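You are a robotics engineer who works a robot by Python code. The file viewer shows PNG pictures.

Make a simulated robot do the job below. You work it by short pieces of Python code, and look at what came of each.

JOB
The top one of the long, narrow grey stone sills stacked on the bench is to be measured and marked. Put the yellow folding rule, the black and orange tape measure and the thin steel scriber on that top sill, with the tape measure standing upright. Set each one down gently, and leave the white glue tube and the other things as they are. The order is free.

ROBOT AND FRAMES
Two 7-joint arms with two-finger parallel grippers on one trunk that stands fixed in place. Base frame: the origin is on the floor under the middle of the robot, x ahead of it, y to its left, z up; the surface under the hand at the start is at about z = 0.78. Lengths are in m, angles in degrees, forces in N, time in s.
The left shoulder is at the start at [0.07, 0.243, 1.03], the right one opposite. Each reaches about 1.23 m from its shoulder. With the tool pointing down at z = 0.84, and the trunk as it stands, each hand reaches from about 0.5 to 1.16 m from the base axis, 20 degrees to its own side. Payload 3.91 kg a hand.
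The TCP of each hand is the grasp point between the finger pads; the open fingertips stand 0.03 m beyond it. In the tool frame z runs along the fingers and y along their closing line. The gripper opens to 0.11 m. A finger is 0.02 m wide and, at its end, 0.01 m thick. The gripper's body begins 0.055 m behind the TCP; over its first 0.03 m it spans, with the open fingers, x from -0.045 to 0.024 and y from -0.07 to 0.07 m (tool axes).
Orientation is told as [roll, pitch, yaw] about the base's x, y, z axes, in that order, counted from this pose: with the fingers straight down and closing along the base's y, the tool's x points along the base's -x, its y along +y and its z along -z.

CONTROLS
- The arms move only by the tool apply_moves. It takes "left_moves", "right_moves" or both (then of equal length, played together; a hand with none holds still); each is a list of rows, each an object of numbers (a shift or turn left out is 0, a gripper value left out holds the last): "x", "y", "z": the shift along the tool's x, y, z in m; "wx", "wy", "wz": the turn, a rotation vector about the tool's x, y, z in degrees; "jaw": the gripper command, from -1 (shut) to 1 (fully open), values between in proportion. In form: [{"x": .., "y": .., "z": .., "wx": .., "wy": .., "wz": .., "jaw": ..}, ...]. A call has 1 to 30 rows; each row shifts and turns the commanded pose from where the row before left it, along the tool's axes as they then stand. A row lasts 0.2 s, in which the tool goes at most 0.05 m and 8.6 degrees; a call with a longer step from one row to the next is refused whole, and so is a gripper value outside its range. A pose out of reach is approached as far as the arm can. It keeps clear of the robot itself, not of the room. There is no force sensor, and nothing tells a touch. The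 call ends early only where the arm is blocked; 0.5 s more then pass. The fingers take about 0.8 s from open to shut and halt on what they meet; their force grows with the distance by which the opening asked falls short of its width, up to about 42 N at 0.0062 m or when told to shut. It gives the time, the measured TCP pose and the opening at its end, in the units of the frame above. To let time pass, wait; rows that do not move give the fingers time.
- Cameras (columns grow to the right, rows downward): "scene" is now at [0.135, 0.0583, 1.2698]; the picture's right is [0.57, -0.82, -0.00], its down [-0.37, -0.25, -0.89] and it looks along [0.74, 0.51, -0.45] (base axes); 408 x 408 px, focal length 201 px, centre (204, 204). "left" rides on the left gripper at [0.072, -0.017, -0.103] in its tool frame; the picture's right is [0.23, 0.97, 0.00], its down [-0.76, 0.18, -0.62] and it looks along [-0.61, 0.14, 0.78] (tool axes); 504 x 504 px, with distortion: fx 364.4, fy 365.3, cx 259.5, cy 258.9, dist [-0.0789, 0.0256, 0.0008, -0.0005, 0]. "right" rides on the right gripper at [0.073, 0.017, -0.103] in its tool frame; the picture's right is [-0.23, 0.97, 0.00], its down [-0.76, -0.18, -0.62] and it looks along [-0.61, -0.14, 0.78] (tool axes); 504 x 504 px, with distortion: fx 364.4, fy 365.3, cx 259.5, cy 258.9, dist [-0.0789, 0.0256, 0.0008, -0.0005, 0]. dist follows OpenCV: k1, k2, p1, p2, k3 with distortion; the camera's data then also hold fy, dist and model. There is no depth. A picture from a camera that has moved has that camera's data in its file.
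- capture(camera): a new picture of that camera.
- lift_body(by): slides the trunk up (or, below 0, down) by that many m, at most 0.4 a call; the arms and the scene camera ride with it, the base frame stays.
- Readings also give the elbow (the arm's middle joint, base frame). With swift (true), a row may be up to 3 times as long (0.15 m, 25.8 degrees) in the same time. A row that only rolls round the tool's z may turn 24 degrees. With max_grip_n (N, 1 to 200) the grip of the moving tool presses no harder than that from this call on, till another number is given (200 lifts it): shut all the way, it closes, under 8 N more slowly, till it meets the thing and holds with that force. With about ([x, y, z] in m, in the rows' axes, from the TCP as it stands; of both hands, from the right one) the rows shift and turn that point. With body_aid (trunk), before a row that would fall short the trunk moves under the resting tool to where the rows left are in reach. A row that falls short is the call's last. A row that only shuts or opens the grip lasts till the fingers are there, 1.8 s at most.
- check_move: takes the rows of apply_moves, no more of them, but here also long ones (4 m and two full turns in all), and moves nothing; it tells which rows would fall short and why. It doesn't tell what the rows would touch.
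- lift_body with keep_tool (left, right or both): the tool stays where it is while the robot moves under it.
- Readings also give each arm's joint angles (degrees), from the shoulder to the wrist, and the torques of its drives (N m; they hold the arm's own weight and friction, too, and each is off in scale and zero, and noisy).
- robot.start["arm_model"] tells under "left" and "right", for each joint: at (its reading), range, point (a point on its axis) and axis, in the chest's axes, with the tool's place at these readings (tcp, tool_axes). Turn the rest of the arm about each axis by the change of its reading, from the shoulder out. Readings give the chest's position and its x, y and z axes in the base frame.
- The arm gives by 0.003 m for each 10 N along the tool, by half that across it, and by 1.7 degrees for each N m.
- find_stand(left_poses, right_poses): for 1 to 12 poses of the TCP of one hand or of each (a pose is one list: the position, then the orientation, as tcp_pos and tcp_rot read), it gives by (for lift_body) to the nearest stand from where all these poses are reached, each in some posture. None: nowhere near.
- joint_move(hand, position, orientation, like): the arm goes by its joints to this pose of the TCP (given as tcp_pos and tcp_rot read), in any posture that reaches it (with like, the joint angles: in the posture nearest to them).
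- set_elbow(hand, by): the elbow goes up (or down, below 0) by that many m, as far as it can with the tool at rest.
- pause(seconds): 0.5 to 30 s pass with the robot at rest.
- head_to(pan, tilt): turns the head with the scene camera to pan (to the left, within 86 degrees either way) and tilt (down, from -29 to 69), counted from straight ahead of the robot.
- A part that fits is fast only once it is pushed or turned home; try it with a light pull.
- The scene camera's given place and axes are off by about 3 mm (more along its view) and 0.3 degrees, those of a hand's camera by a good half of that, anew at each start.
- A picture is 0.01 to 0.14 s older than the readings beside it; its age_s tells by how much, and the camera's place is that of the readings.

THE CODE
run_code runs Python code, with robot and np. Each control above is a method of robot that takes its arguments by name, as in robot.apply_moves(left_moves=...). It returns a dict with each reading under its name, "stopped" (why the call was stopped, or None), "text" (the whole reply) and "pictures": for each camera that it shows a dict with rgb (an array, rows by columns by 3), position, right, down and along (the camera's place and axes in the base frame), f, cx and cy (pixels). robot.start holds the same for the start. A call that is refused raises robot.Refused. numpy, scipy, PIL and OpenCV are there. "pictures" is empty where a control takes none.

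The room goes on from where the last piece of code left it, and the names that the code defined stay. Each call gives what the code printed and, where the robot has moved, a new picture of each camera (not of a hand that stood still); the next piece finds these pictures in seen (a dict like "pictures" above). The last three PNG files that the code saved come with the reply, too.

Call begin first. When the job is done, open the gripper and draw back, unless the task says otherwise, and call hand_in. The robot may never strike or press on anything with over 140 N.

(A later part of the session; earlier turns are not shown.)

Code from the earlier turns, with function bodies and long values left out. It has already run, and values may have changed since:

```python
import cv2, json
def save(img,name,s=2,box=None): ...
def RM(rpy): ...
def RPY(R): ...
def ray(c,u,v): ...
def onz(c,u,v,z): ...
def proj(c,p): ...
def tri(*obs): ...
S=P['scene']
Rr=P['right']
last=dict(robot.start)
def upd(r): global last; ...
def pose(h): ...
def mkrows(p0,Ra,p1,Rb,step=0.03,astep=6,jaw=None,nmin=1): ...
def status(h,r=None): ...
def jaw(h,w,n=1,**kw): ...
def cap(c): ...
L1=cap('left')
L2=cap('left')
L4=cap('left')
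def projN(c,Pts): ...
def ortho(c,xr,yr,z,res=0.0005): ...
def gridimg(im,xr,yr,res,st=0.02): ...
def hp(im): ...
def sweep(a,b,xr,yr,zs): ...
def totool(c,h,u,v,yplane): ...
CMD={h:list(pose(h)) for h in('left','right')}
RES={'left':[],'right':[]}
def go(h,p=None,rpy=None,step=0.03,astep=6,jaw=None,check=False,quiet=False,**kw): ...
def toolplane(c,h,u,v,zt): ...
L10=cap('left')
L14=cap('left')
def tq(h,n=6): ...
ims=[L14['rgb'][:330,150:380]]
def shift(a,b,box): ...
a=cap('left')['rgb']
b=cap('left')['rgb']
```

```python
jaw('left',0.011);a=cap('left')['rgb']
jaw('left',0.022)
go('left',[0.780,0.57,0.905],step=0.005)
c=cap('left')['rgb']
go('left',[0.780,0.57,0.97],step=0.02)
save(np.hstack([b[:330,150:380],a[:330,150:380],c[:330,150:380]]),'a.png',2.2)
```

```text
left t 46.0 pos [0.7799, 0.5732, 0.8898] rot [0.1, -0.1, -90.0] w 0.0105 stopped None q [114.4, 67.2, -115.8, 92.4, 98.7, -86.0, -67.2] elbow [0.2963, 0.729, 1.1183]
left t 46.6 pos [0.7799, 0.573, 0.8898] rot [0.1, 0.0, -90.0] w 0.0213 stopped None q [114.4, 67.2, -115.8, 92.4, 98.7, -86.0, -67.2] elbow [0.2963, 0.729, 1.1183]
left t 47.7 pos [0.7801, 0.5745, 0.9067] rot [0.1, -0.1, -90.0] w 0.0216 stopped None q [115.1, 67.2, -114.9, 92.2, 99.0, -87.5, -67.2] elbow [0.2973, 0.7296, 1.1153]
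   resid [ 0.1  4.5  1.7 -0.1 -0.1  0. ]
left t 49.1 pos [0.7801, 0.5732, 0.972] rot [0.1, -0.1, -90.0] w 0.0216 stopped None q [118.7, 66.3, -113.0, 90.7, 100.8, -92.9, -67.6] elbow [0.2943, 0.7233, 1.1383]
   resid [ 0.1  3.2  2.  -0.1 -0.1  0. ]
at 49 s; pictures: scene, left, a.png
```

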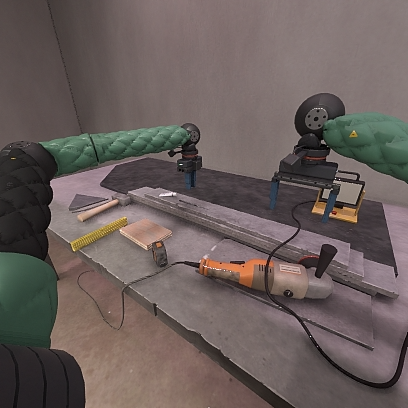

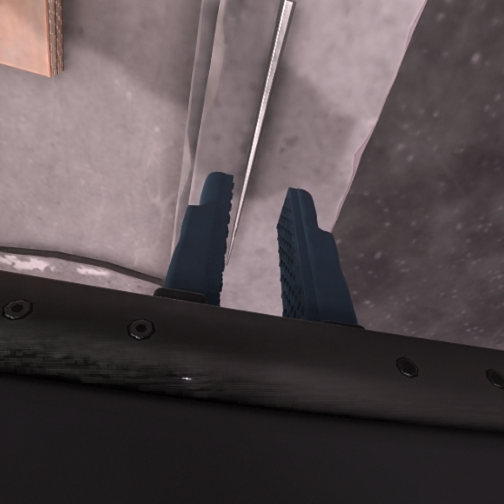

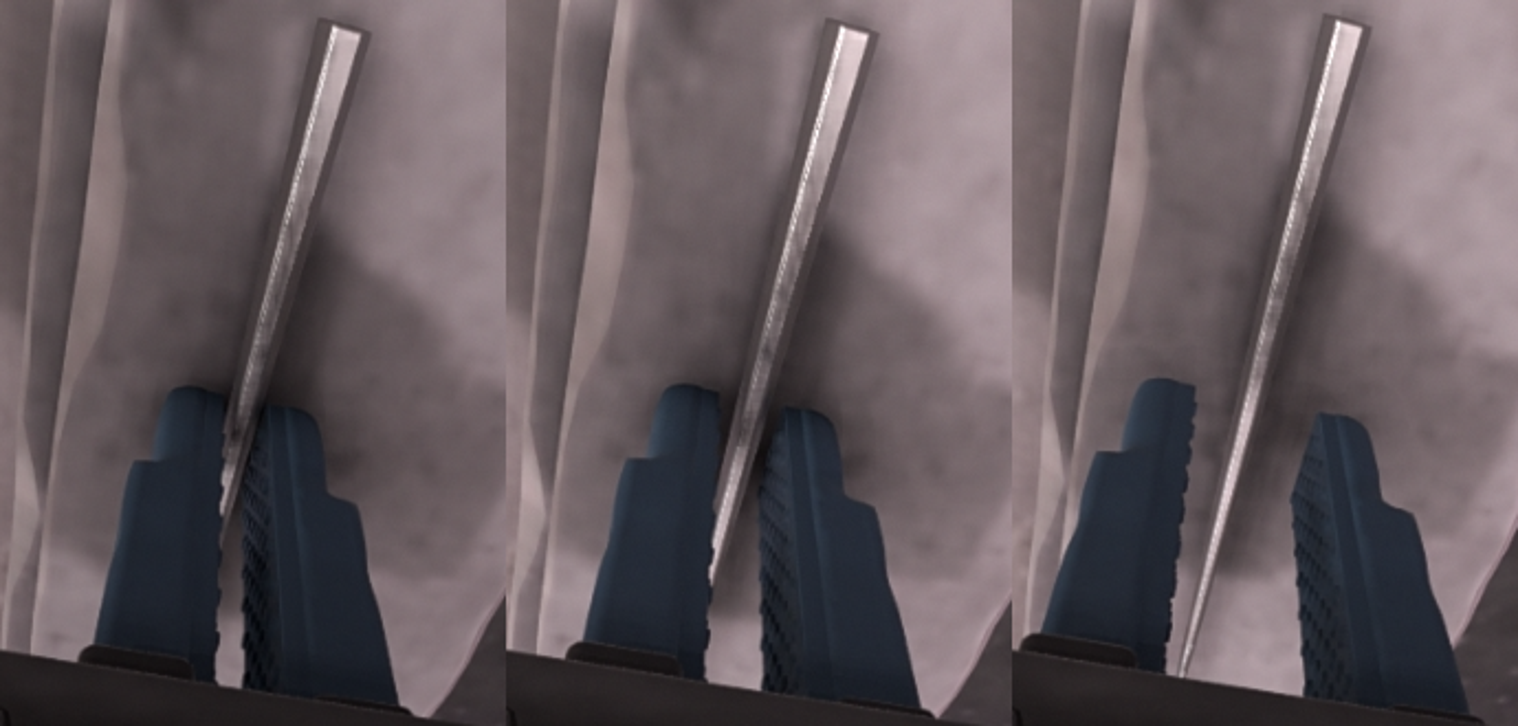

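```python
CMD['left'][0]=CMD['left'][0]+np.array([-0.0002,0.0028,0.0017]);RES['left']=[]
go('left',[0.78,0.573,1.02],step=0.025)
go('left',[0.44,0.797,0.98],[0,0,0],check=True)
go('left',[0.44,0.797,0.98],[0,0,0],step=0.03,astep=6,jaw=0.0)
L15=cap('left');save(L15,'a.png',2)
```

```text
left t 50.0 pos [0.7786, 0.5751, 1.0212] rot [0.0, -0.1, -90.0] w 0.0216 stopped None q [122.1, 65.3, -112.6, 89.0, 102.4, -96.6, -68.2] elbow [0.2962, 0.7203, 1.1502]
   resid [-1.4  2.1  1.2 -0.1 -0.  -0. ]
every row is in reach
left t 53.5 pos [0.4372, 0.7951, 0.9783] rot [0.0, 0.0, 0.0] w 0.0548 stopped None q [117.8, 105.9, -94.1, 108.0, 89.6, -113.4, 2.3] elbow [-0.0302, 0.7723, 0.9735]
   resid [-2.8 -1.9 -1.7  0.   0.   0. ]
at 54 s; pictures: scene, left, a.png
```

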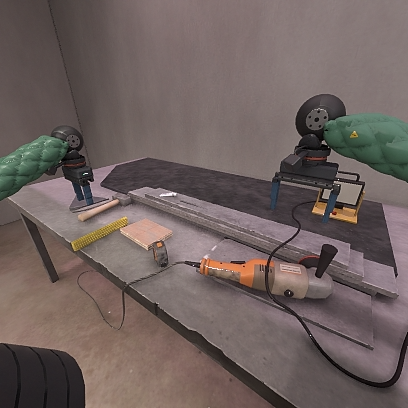

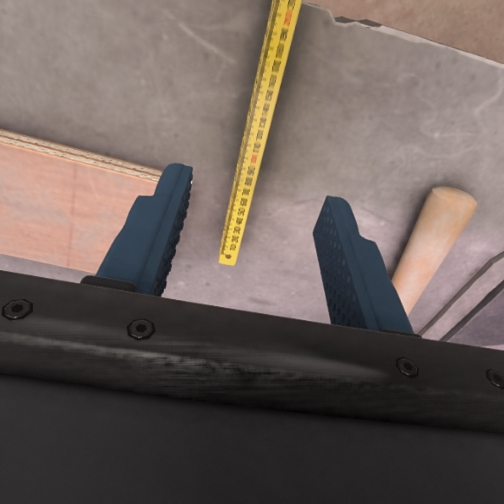

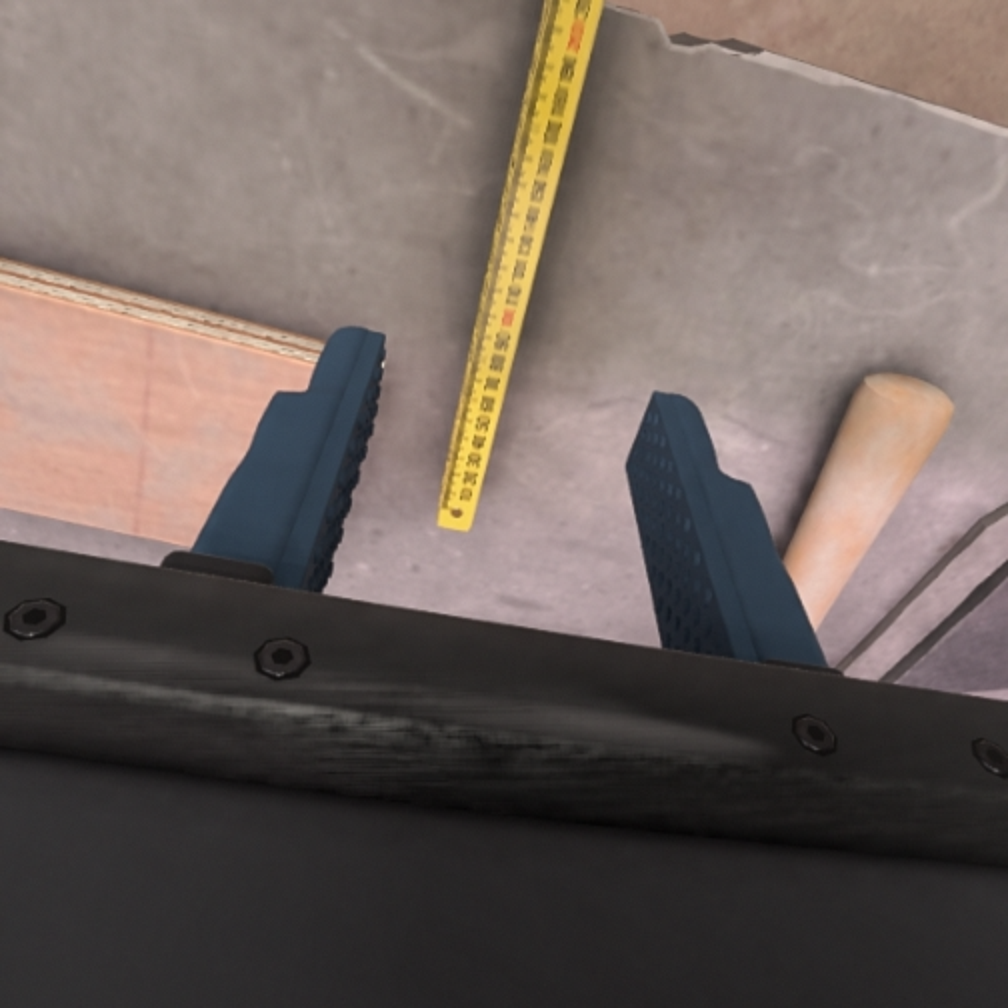

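```python
print(tri((L15,456/2,513/2),(L1,599/2,516/2),(L4,827/2,22/2)))
print(tri((L15,508/2,317/2),(L1,654/2,383/2)),tri((L15,576/2,37/2),(L1,719/2,209/2)))
xr=(0.33,0.63);yr=(0.74,0.86)
save(np.hstack([gridimg(ortho(c,xr,yr,0.81,0.0003),xr,yr,0.0003) for c in (L1,L15)]),'a.png',1)
r=upd(robot.set_elbow(hand='left',by=0.15));status('left')
```

```text
(array([0.5795, 0.7988, 0.8107]), [0.0007, 0.0004, 0.0011])
(array([0.4796, 0.8019, 0.8096]), [0.0004, 0.0004]) (array([0.3809, 0.8024, 0.8061]), [0.0, 0.0])
left t 56.9 pos [0.4359, 0.7977, 0.9788] rot [-0.1, 0.0, -0.1] w 0.0548 stopped None q [61.7, 111.3, -55.0, 107.9, 101.9, -94.3, 0.2] elbow [-0.0657, 0.7593, 1.1276]
at 57 s; pictures: scene, a.png
```

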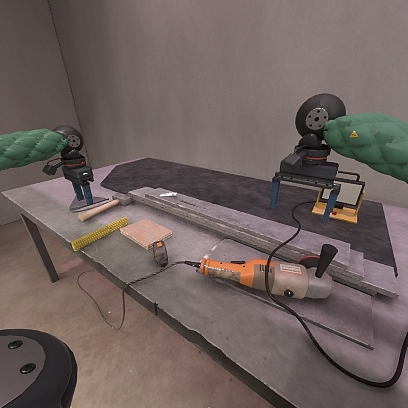

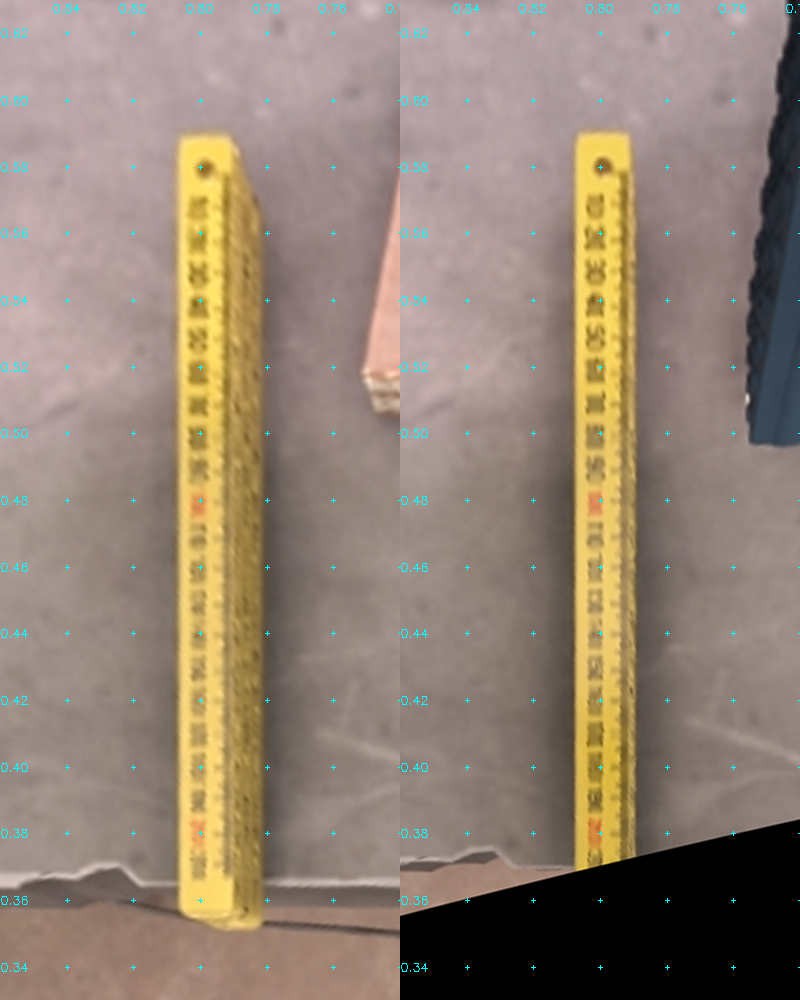

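```python
CMD['left'][0]=CMD['left'][0]+np.array([-0.003,-0.0005,-0.0012]);RES['left']=[]
go('left',[0.4725,0.799,0.90],step=0.02,jaw=0.04/0.055-1)
go('left',[0.4725,0.799,0.852],step=0.012)
L16=cap('left');save(L16,'a.png',2)
xr=(0.38,0.60);yr=(0.74,0.86)
save(gridimg(ortho(L16,xr,yr,0.81,0.00025),xr,yr,0.00025),'b.png',1)
```

```text
left t 58.5 pos [0.4738, 0.7986, 0.9017] rot [0.0, 0.0, 0.0] w 0.0403 stopped None q [58.6, 107.6, -59.6, 106.5, 98.6, -87.1, 1.2] elbow [-0.0329, 0.7676, 1.1143]
   resid [ 1.3 -0.4  1.7  0.   0.   0. ]
left t 60.0 pos [0.4752, 0.7979, 0.8513] rot [0.0, 0.0, 0.0] w 0.0403 stopped None q [56.6, 107.3, -63.3, 106.9, 97.3, -81.6, 1.4] elbow [-0.0294, 0.7688, 1.1134]
   resid [ 2.7 -1.1 -0.7  0.   0.   0. ]
at 60 s; pictures: scene, left, a.png, b.png
```

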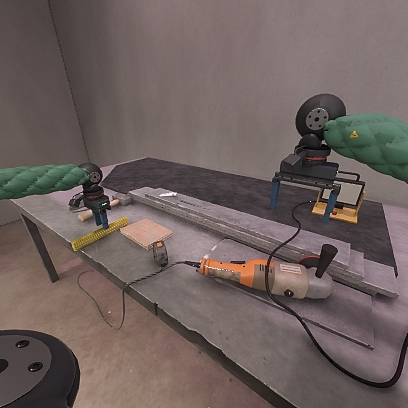

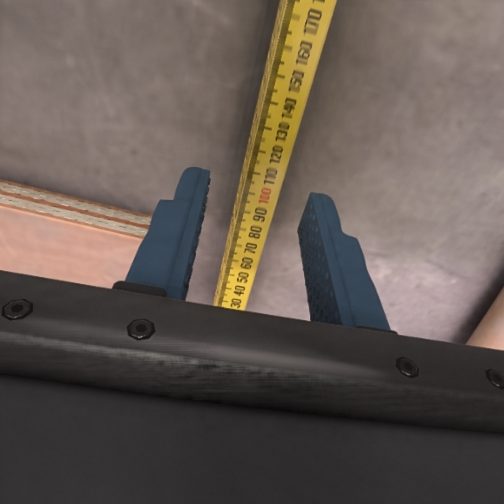

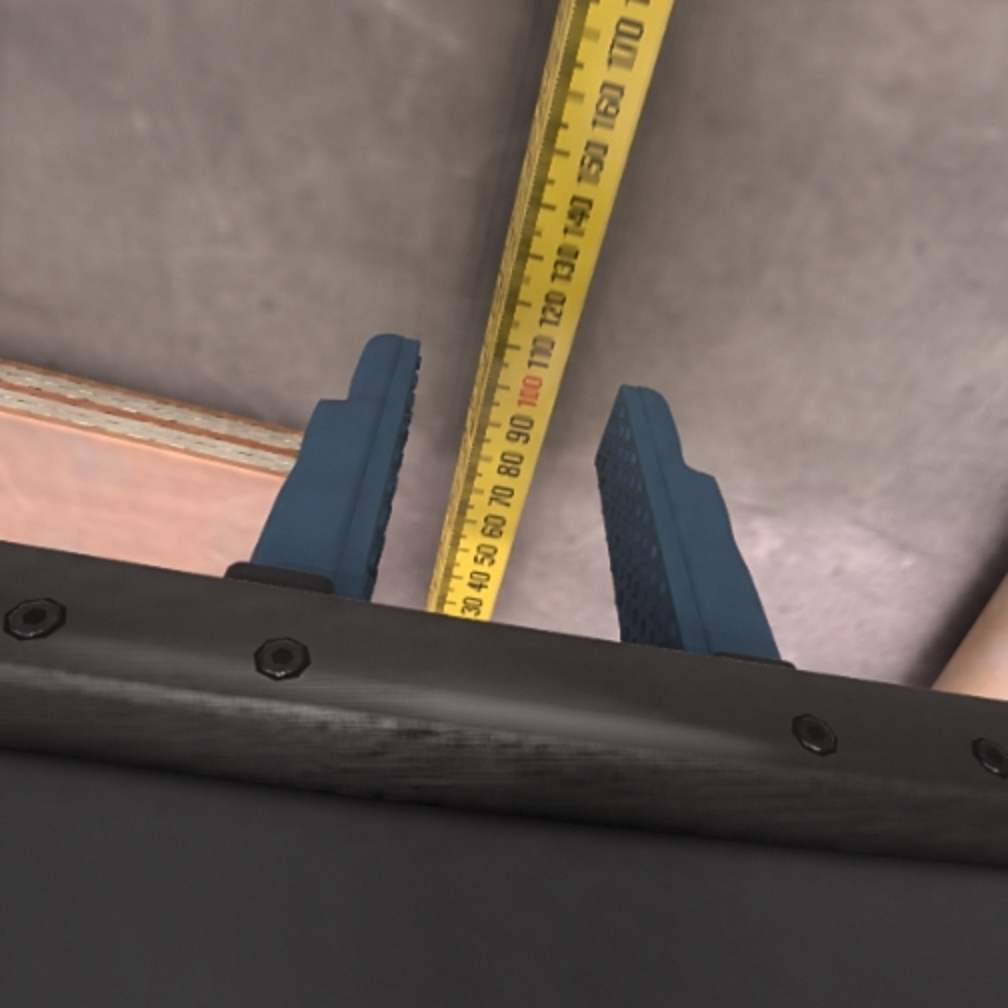

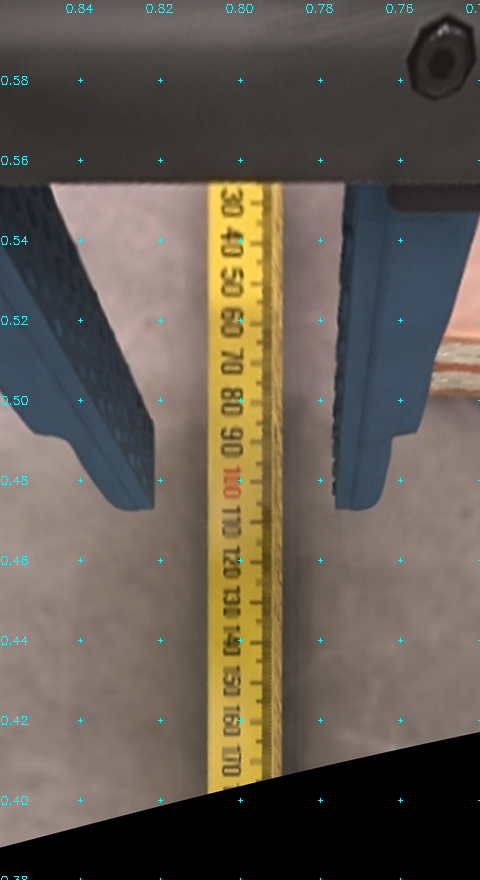

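```python
go('left',[0.471,0.8005,0.83],step=0.008)
go('left',[0.471,0.8005,0.82],step=0.005)
jaw('left',0.023)
jaw('left',0.0,max_grip_n=20)
zpick=[last['left_tcp_pos'][2]]
L17=cap('left')
go('left',[0.471,0.8005,0.835],step=0.004)
L18=cap('left')
save(np.hstack([L17['rgb'][:330,130:400],L18['rgb'][:330,130:400]]),'a.png',2.5)
```

```text
left t 60.9 pos [0.4728, 0.7998, 0.83] rot [-0.1, 0.0, 0.0] w 0.0403 stopped None q [55.7, 107.1, -64.9, 106.8, 96.8, -79.2, 1.3] elbow [-0.0241, 0.768, 1.1104]
   resid [ 1.8 -0.7  0.  -0.1  0.   0. ]
left t 61.7 pos [0.4729, 0.801, 0.8194] rot [-0.1, 0.0, 0.0] w 0.0403 stopped None q [55.3, 107.0, -65.7, 106.9, 96.5, -78.0, 1.3] elbow [-0.0256, 0.7683, 1.116]
   resid [ 1.9  0.5 -0.6 -0.1  0.   0. ]
left t 62.9 pos [0.4739, 0.801, 0.8192] rot [-0.4, 0.1, 0.1] w 0.0251 stopped None q [55.3, 106.9, -65.6, 106.6, 96.7, -78.3, 1.2] elbow [-0.0218, 0.7682, 1.1118]
left t 64.0 pos [0.4739, 0.8009, 0.8192] rot [-0.4, 0.0, 0.1] w 0.0165 stopped None q [55.3, 106.9, -65.6, 106.6, 96.7, -78.1, 1.1] elbow [-0.0242, 0.7677, 1.1108]
left t 65.1 pos [0.4746, 0.801, 0.8343] rot [-0.4, 0.0, 0.1] w 0.0165 stopped None q [57.0, 106.9, -65.4, 106.6, 96.9, -80.1, 1.1] elbow [-0.0278, 0.7698, 1.1094]
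   resid [ 3.6  0.5 -0.7 -0.4 -0.   0.1]
at 65 s; pictures: scene, left, a.png
```

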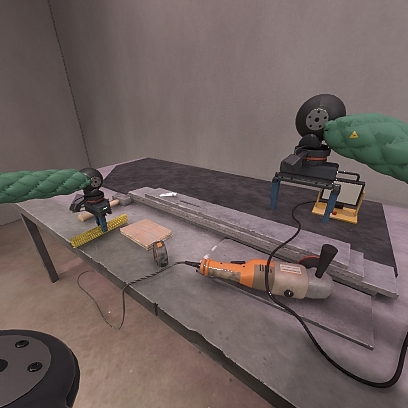

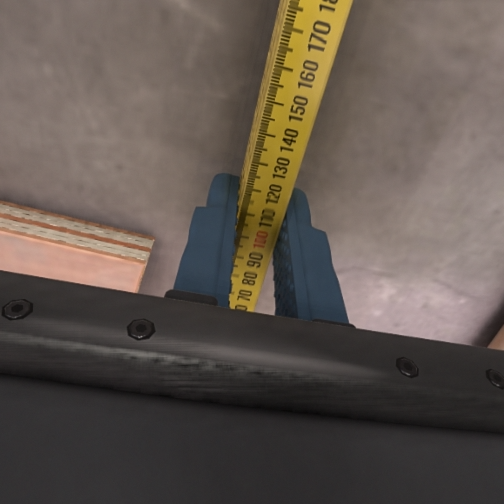

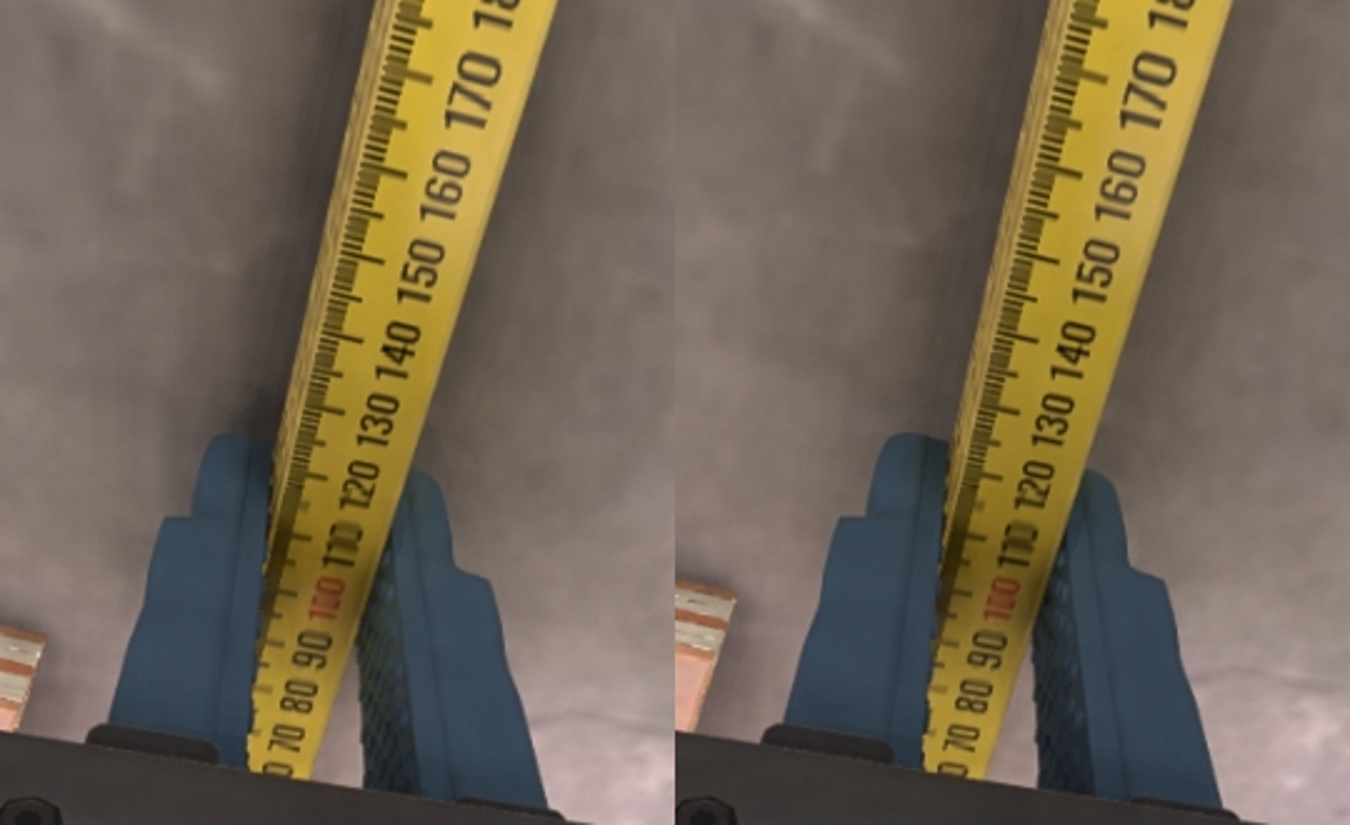

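```python
go('left',[0.471,0.8005,0.98],step=0.02)
go('left',[0.812,0.52,0.98],[0,0,-90],check=True)
go('left',[0.812,0.52,0.98],[0,0,-90],step=0.025,astep=4.5)
L19=cap('left');save(L19,'a.png',2)
```

```text
left t 67.1 pos [0.4737, 0.8, 0.9796] rot [-0.4, 0.0, 0.1] w 0.0165 stopped None q [60.2, 106.7, -52.1, 104.4, 100.4, -96.4, 1.1] elbow [-0.0312, 0.7677, 1.1136]
   resid [ 2.7 -0.5 -0.4 -0.4 -0.   0.1]
every row is in reach
left t 72.0 pos [0.8153, 0.5209, 0.9815] rot [-0.1, -0.2, -89.8] w 0.0165 stopped None q [84.4, 60.3, -65.2, 88.3, 86.2, -109.4, -63.1] elbow [0.3682, 0.6936, 1.0166]
   resid [ 3.3  0.9  1.5 -0.2  0.1  0.2]
at 72 s; pictures: scene, left, a.png
```

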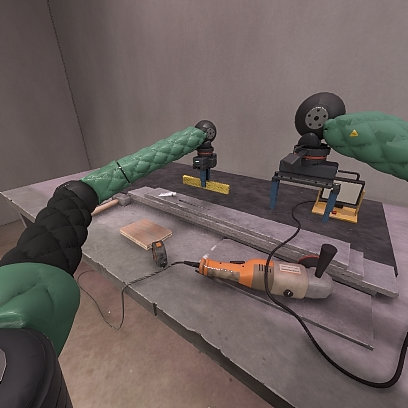

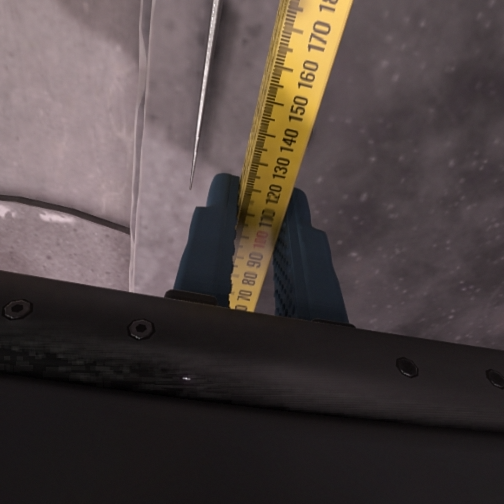

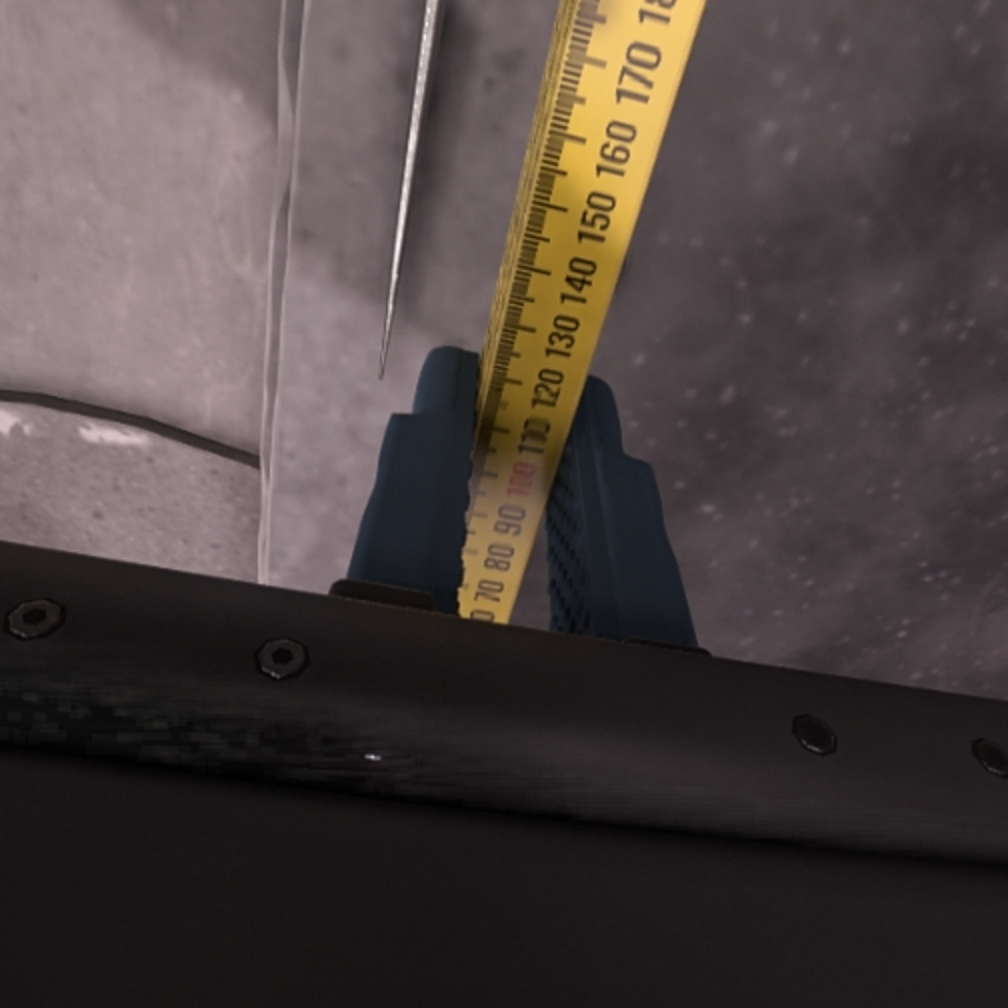

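```python
r=upd(robot.set_elbow(hand='left',by=0.14));status('left')
RES['left']=[]
for z in (0.94,0.92,0.91):
    go('left',[0.810,0.52,z],step=0.01)
L20=cap('left');save(L20,'a.png',2)
xr=(0.70,0.90);yr=(0.40,0.65)
save(gridimg(ortho(L20,xr,yr,0.86,0.00025),xr,yr,0.00025),'b.png',1)
```

```text
left t 74.3 pos [0.8151, 0.5217, 0.982] rot [-0.1, -0.2, -89.7] w 0.0165 stopped None q [116.8, 60.8, -111.4, 88.3, 102.4, -92.3, -64.4] elbow [0.3372, 0.6985, 1.1517]
left t 75.6 pos [0.8133, 0.5215, 0.9402] rot [0.0, -0.2, -89.7] w 0.0165 stopped None q [114.3, 61.7, -112.0, 89.9, 101.0, -89.3, -63.8] elbow [0.3369, 0.703, 1.1418]
   resid [ 3.3  1.5  0.2 -0.2 -0.   0.3]
left t 76.4 pos [0.812, 0.5208, 0.921] rot [0.0, -0.2, -89.7] w 0.0165 stopped None q [113.9, 61.9, -113.3, 90.4, 100.7, -87.5, -63.7] elbow [0.3379, 0.7075, 1.1318]
   resid [ 2.   0.8  1.  -0.2 -0.   0.3]
left t 77.3 pos [0.8119, 0.5216, 0.9109] rot [-0.1, -0.2, -89.7] w 0.0165 stopped None q [113.0, 61.9, -113.2, 90.5, 100.3, -86.8, -63.6] elbow [0.339, 0.7059, 1.13]
   resid [ 1.9  1.6  0.9 -0.2  0.1  0.3]
at 77 s; pictures: scene, left, a.png, b.png
```

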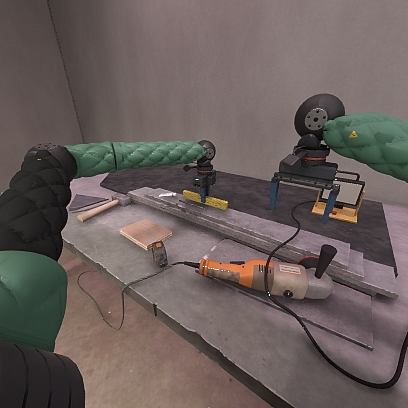

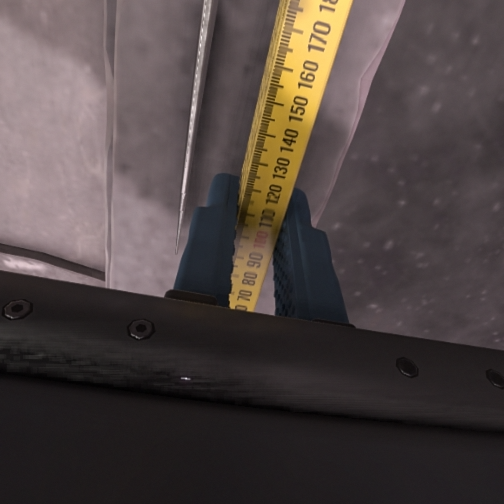

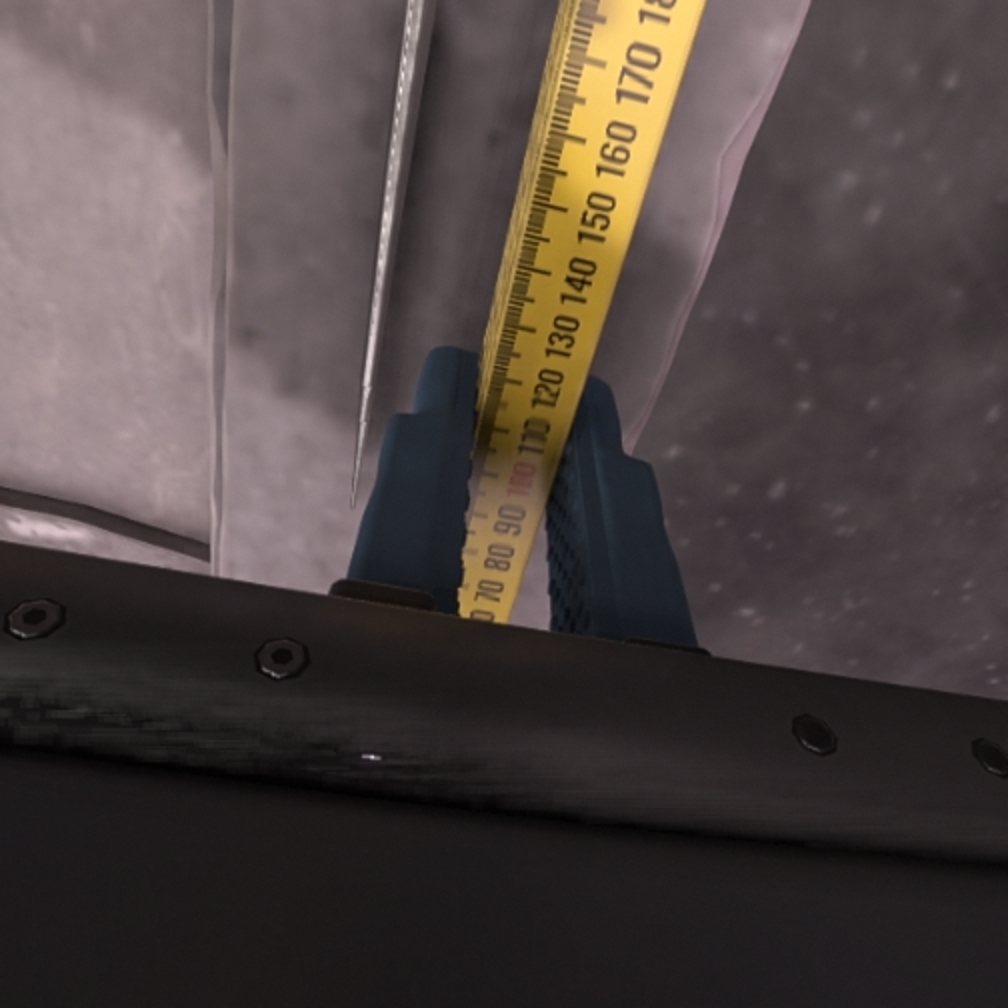

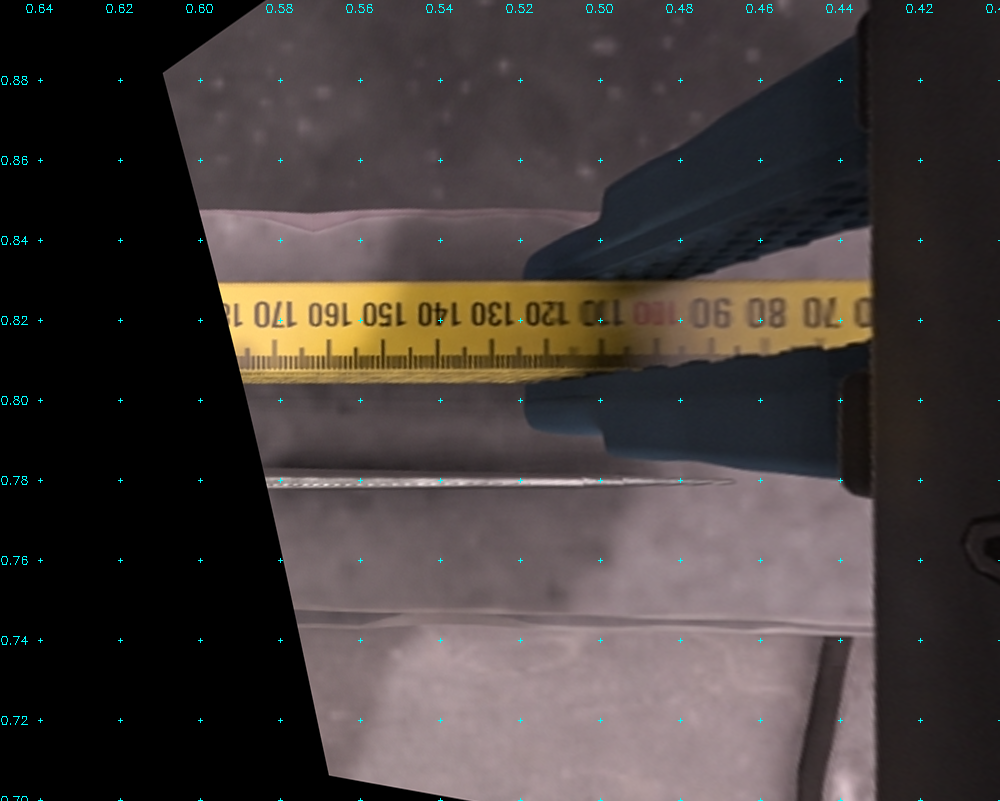

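```python
go('left',[0.810,0.52,0.903],step=0.002)
a=cap('left')['rgb']
for z in (0.901,0.8995,0.898,0.8968):
    go('left',[0.810,0.52,z],step=0.001);b=cap('left')['rgb']
    print(last['left_joint torques'],'bg',shift(a,b,(340,20,420,130)),shift(a,b,(80,100,190,260)),'rule',shift(a,b,(280,20,330,120)));a=b
```

```text
left t 78.5 pos [0.8117, 0.5216, 0.9047] rot [-0.1, -0.2, -89.7] w 0.0165 stopped None q [112.5, 62.0, -113.2, 90.5, 100.1, -86.4, -63.6] elbow [0.3358, 0.7025, 1.1259]
   resid [ 1.7  1.6  1.7 -0.2  0.1  0.3]
left t 79.2 pos [0.8121, 0.5215, 0.9019] rot [-0.1, -0.2, -89.7] w 0.0165 stopped None q [112.3, 62.0, -113.2, 90.5, 100.0, -86.3, -63.7] elbow [0.339, 0.7049, 1.1271]
   resid [ 2.1  1.5  0.9 -0.2  0.1  0.3]
[36.83, -18.1, 24.33, -3.93, 0.14, 0.27, -0.14] bg [0.08 1.74] [-2.07  2.4 ] rule [-0.02  0.02]
left t 79.8 pos [0.8128, 0.5217, 0.9009] rot [-0.1, -0.2, -89.7] w 0.0165 stopped None q [112.2, 62.1, -113.2, 90.5, 100.0, -86.2, -63.7] elbow [0.3357, 0.7026, 1.1225]
   resid [ 2.8  1.7  1.4 -0.2  0.1  0.3]
[34.48, -19.83, 23.91, -3.51, 0.1, 0.39, -0.07] bg [0.9  0.86] [0.37 0.82] rule [ 0.03 -0.02]
left t 80.4 pos [0.8128, 0.5208, 0.8996] rot [0.1, -0.1, -89.8] w 0.0163 stopped None q [112.2, 62.1, -113.2, 90.7, 99.8, -86.1, -63.6] elbow [0.3367, 0.7029, 1.1233]
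   resid [ 2.8  0.8  1.6 -0.1 -0.1  0.2]
[34.37, -18.21, 22.96, -3.2, 0.14, 0.37, -0.23] bg [0.97 1.35] [-0.38  1.78] rule [0.01 0.03]
left t 81.0 pos [0.8133, 0.5205, 0.8995] rot [0.1, -0.1, -89.7] w 0.0162 stopped None q [112.1, 62.0, -113.2, 90.6, 99.8, -86.1, -63.5] elbow [0.3372, 0.7064, 1.1225]
   resid [ 3.3  0.5  2.7 -0.1 -0.1  0.3]
[29.9, -16.32, 22.22, -2.51, 0.77, 0.29, -0.41] bg [-0.03 -0.5 ] [-0.66  0.25] rule [-0.06  0.  ]
at 81 s; pictures: scene, left
```

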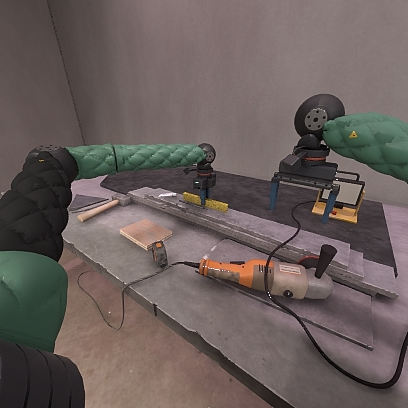

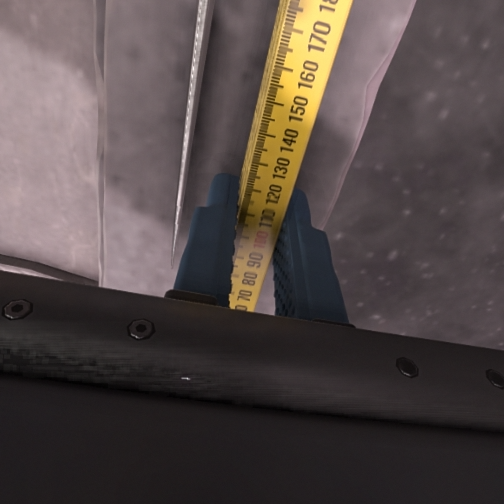

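```python
go('left',[0.810,0.52,0.8975],step=0.001)
jaw('left',0.021)
jaw('left',0.032)
go('left',[0.810,0.52,0.935],step=0.007)
go('left',[0.810,0.52,1.0],step=0.02)
L21=cap('left');save(L21,'a.png',2)
```

```text
left t 81.7 pos [0.8137, 0.5202, 0.8991] rot [0.0, -0.1, -89.7] w 0.0162 stopped None q [112.1, 61.9, -113.1, 90.5, 99.8, -86.2, -63.5] elbow [0.3371, 0.7065, 1.1228]
   resid [ 3.7  0.2  1.6 -0.1 -0.   0.3]
left t 82.2 pos [0.8128, 0.521, 0.8987] rot [0.0, -0.2, -89.7] w 0.0215 stopped None q [112.0, 62.0, -113.1, 90.7, 99.7, -86.1, -63.4] elbow [0.3403, 0.7057, 1.1245]
left t 83.0 pos [0.8129, 0.5215, 0.899] rot [-0.1, -0.2, -89.7] w 0.0326 stopped None q [112.0, 62.0, -113.1, 90.6, 99.8, -86.1, -63.5] elbow [0.3403, 0.7057, 1.1245]
left t 84.7 pos [0.8117, 0.5212, 0.935] rot [-0.1, -0.1, -89.7] w 0.0326 stopped None q [113.9, 61.9, -112.0, 90.1, 100.7, -88.9, -63.7] elbow [0.3334, 0.7027, 1.1385]
   resid [ 1.7  1.2  0.  -0.1  0.1  0.3]
left t 85.9 pos [0.811, 0.5217, 1.0012] rot [-0.1, -0.1, -89.7] w 0.0326 stopped None q [118.7, 60.7, -112.0, 88.2, 103.3, -93.4, -64.4] elbow [0.3349, 0.6941, 1.1601]
   resid [ 1.   1.7  1.2 -0.1  0.1  0.3]
at 86 s; pictures: scene, left, a.png
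```

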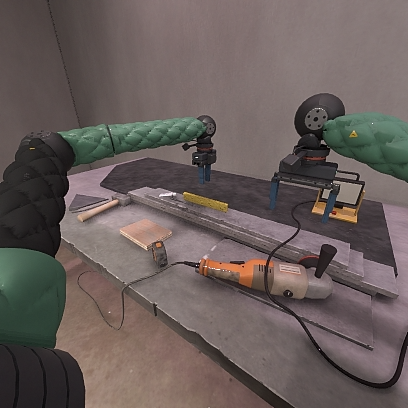

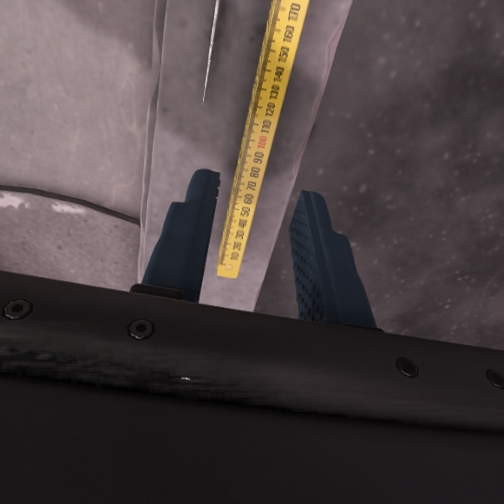

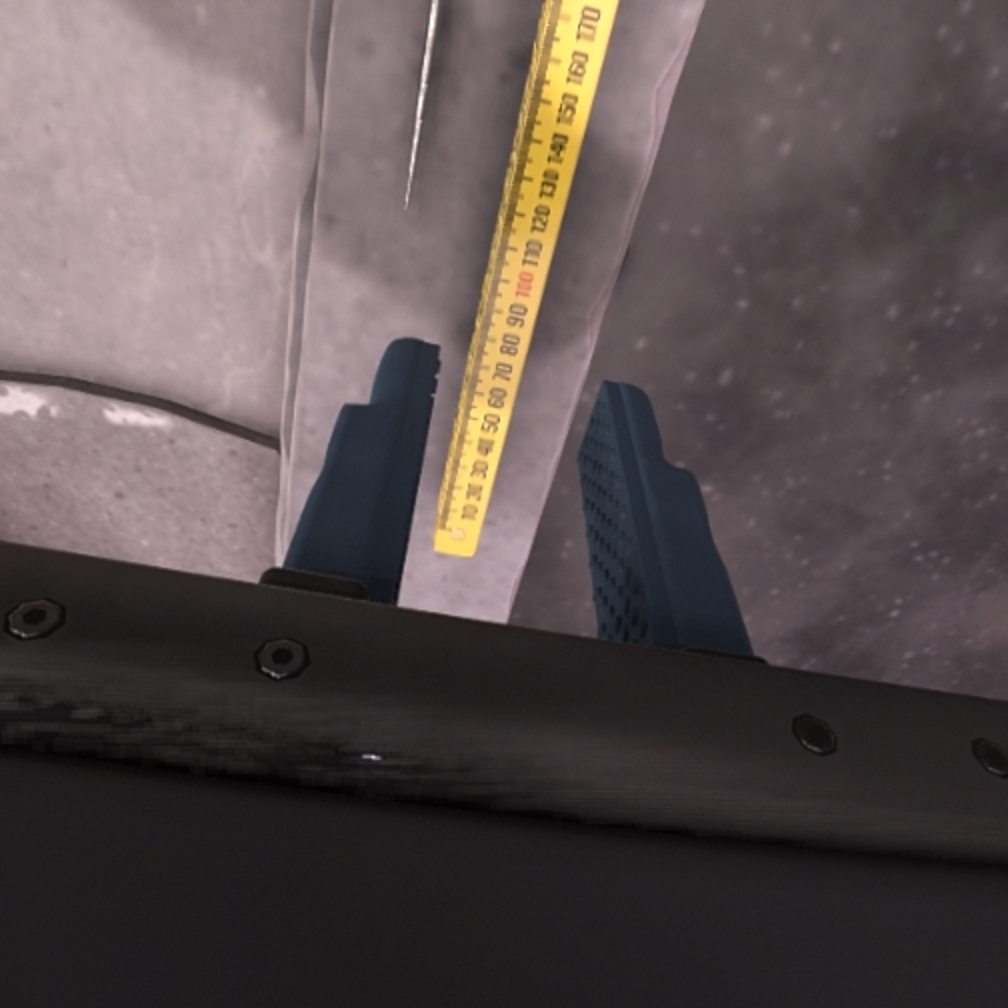

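```python
for u,v in [(900,680),(880,712),(845,738),(815,765)]:
    print('cable',onz(S,u/3,v/3,0.865))
for u,v in [(312,305),(304,250),(310,205),(316,160)]:
    print('cableR',onz(Rr,u,v,0.865))
go('left',[0.81,0.52,1.04],step=0.02)
go('left',[0.46,0.46,1.0],[0,0,35],check=True)
go('left',[0.46,0.46,1.0],[0,0,35],step=0.03,astep=6,jaw=1)
L22=cap('left');save(L22,'a.png',2)
```

```text
cable [0.8482 0.1214 0.865 ]
cable [0.7653 0.1258 0.865 ]
cable [0.6959 0.1452 0.865 ]
cable [0.6358 0.1579 0.865 ]
cableR [0.8654 0.1264 0.865 ]
cableR [0.7851 0.1294 0.865 ]
cableR [0.7349 0.1428 0.865 ]
cableR [0.6924 0.1542 0.865 ]
left t 86.8 pos [0.8115, 0.5209, 1.0407] rot [-0.1, -0.2, -89.7] w 0.0326 stopped None q [120.1, 60.0, -110.1, 86.7, 104.0, -96.8, -64.7] elbow [0.3347, 0.6969, 1.1668]
   resid [ 1.5  0.9  0.7 -0.2  0.1  0.3]
every row is in reach
left t 91.5 pos [0.4634, 0.4603, 1.0016] rot [0.0, 0.1, 35.3] w 0.11 stopped None q [131.2, 89.7, -107.9, 134.9, 106.6, -106.0, 82.7] elbow [0.104, 0.7838, 1.0477]
   resid [ 3.4   0.3   1.6  -0.06  0.08  0.3 ]
at 91 s; pictures: scene, left, a.png
```

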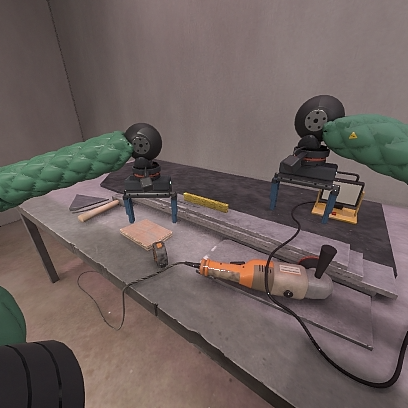

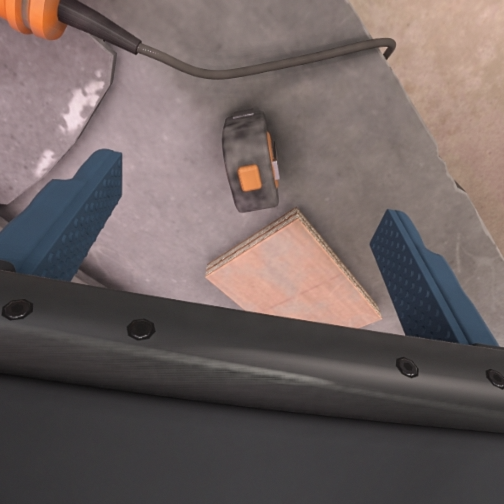

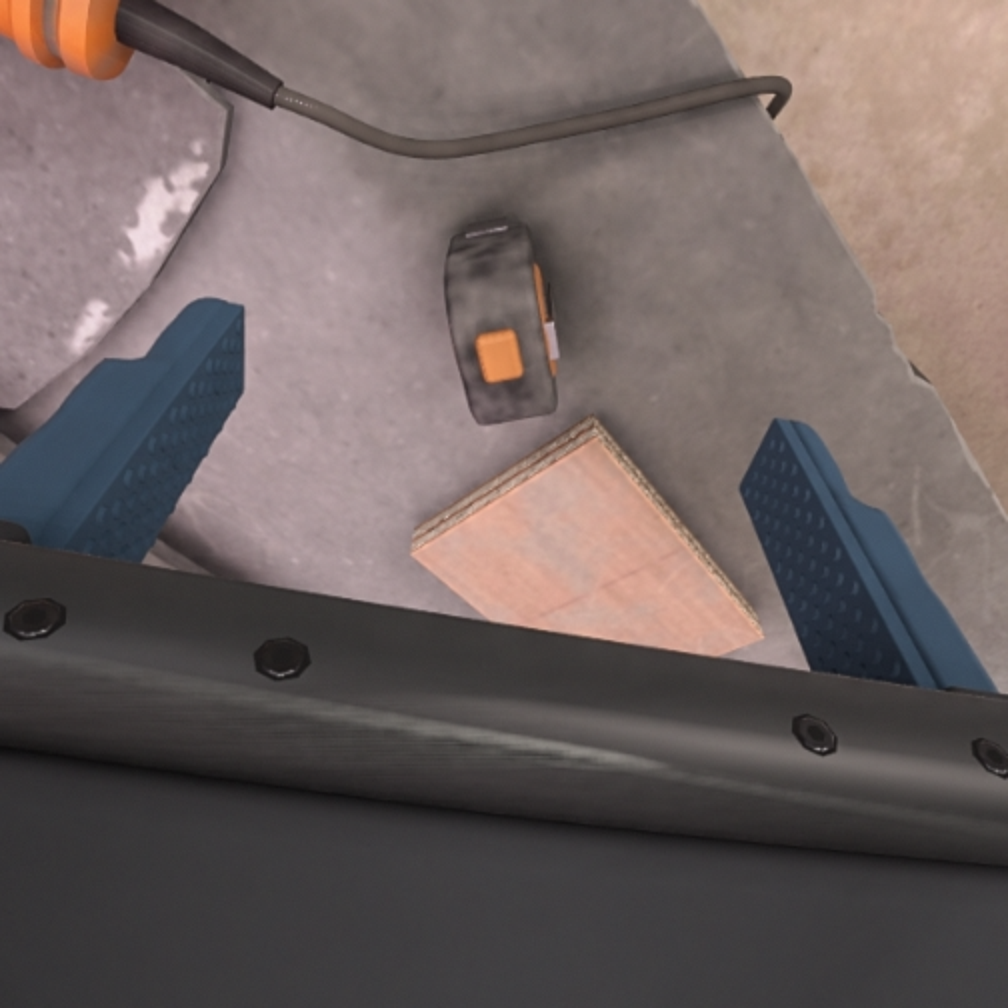

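```python
print('button',tri((L22,499/2,355/2),(L1,62/2,333/2),(L2,406/2,451/2)))
print('clip top',tri((L22,552/2,341/2),(L1,103/2,299/2),(L2,443/2,413/2)))
CMD['left'][0]=CMD['left'][0]+np.array([0.0025,0.0005,0.001]);RES['left']=[]
r=upd(robot.set_elbow(hand='left',by=0.1));status('left')
go('left',[0.465,0.47,0.96],[0,0,54],step=0.015)
L23=cap('left');save(L23,'a.png',2)
xr=(0.42,0.58);yr=(0.41,0.57)
save(np.hstack([gridimg(ortho(c,xr,yr,0.845,0.00025),xr,yr,0.00025) for c in (L22,L23)]),'b.png',1)
```

```text
button (array([0.5009, 0.4921, 0.8495]), [0.001, 0.0006, 0.001])
clip top (array([0.4862, 0.5066, 0.8339]), [0.0012, 0.0005, 0.0008])
left t 91.9 pos [0.4615, 0.4606, 1.0018] rot [0.0, 0.2, 35.1] w 0.11 stopped None q [131.2, 89.8, -107.9, 134.8, 106.7, -106.1, 82.5] elbow [0.1079, 0.7831, 1.0464]
left t 93.1 pos [0.4655, 0.4704, 0.9602] rot [0.0, 0.3, 53.9] w 0.11 stopped None q [127.2, 92.0, -108.9, 135.5, 102.2, -103.5, 99.2] elbow [0.0888, 0.7864, 1.0334]
   resid [ 0.5   0.4   0.2  -0.24  0.18 -0.1 ]
at 93 s; pictures: scene, left, a.png, b.png
```

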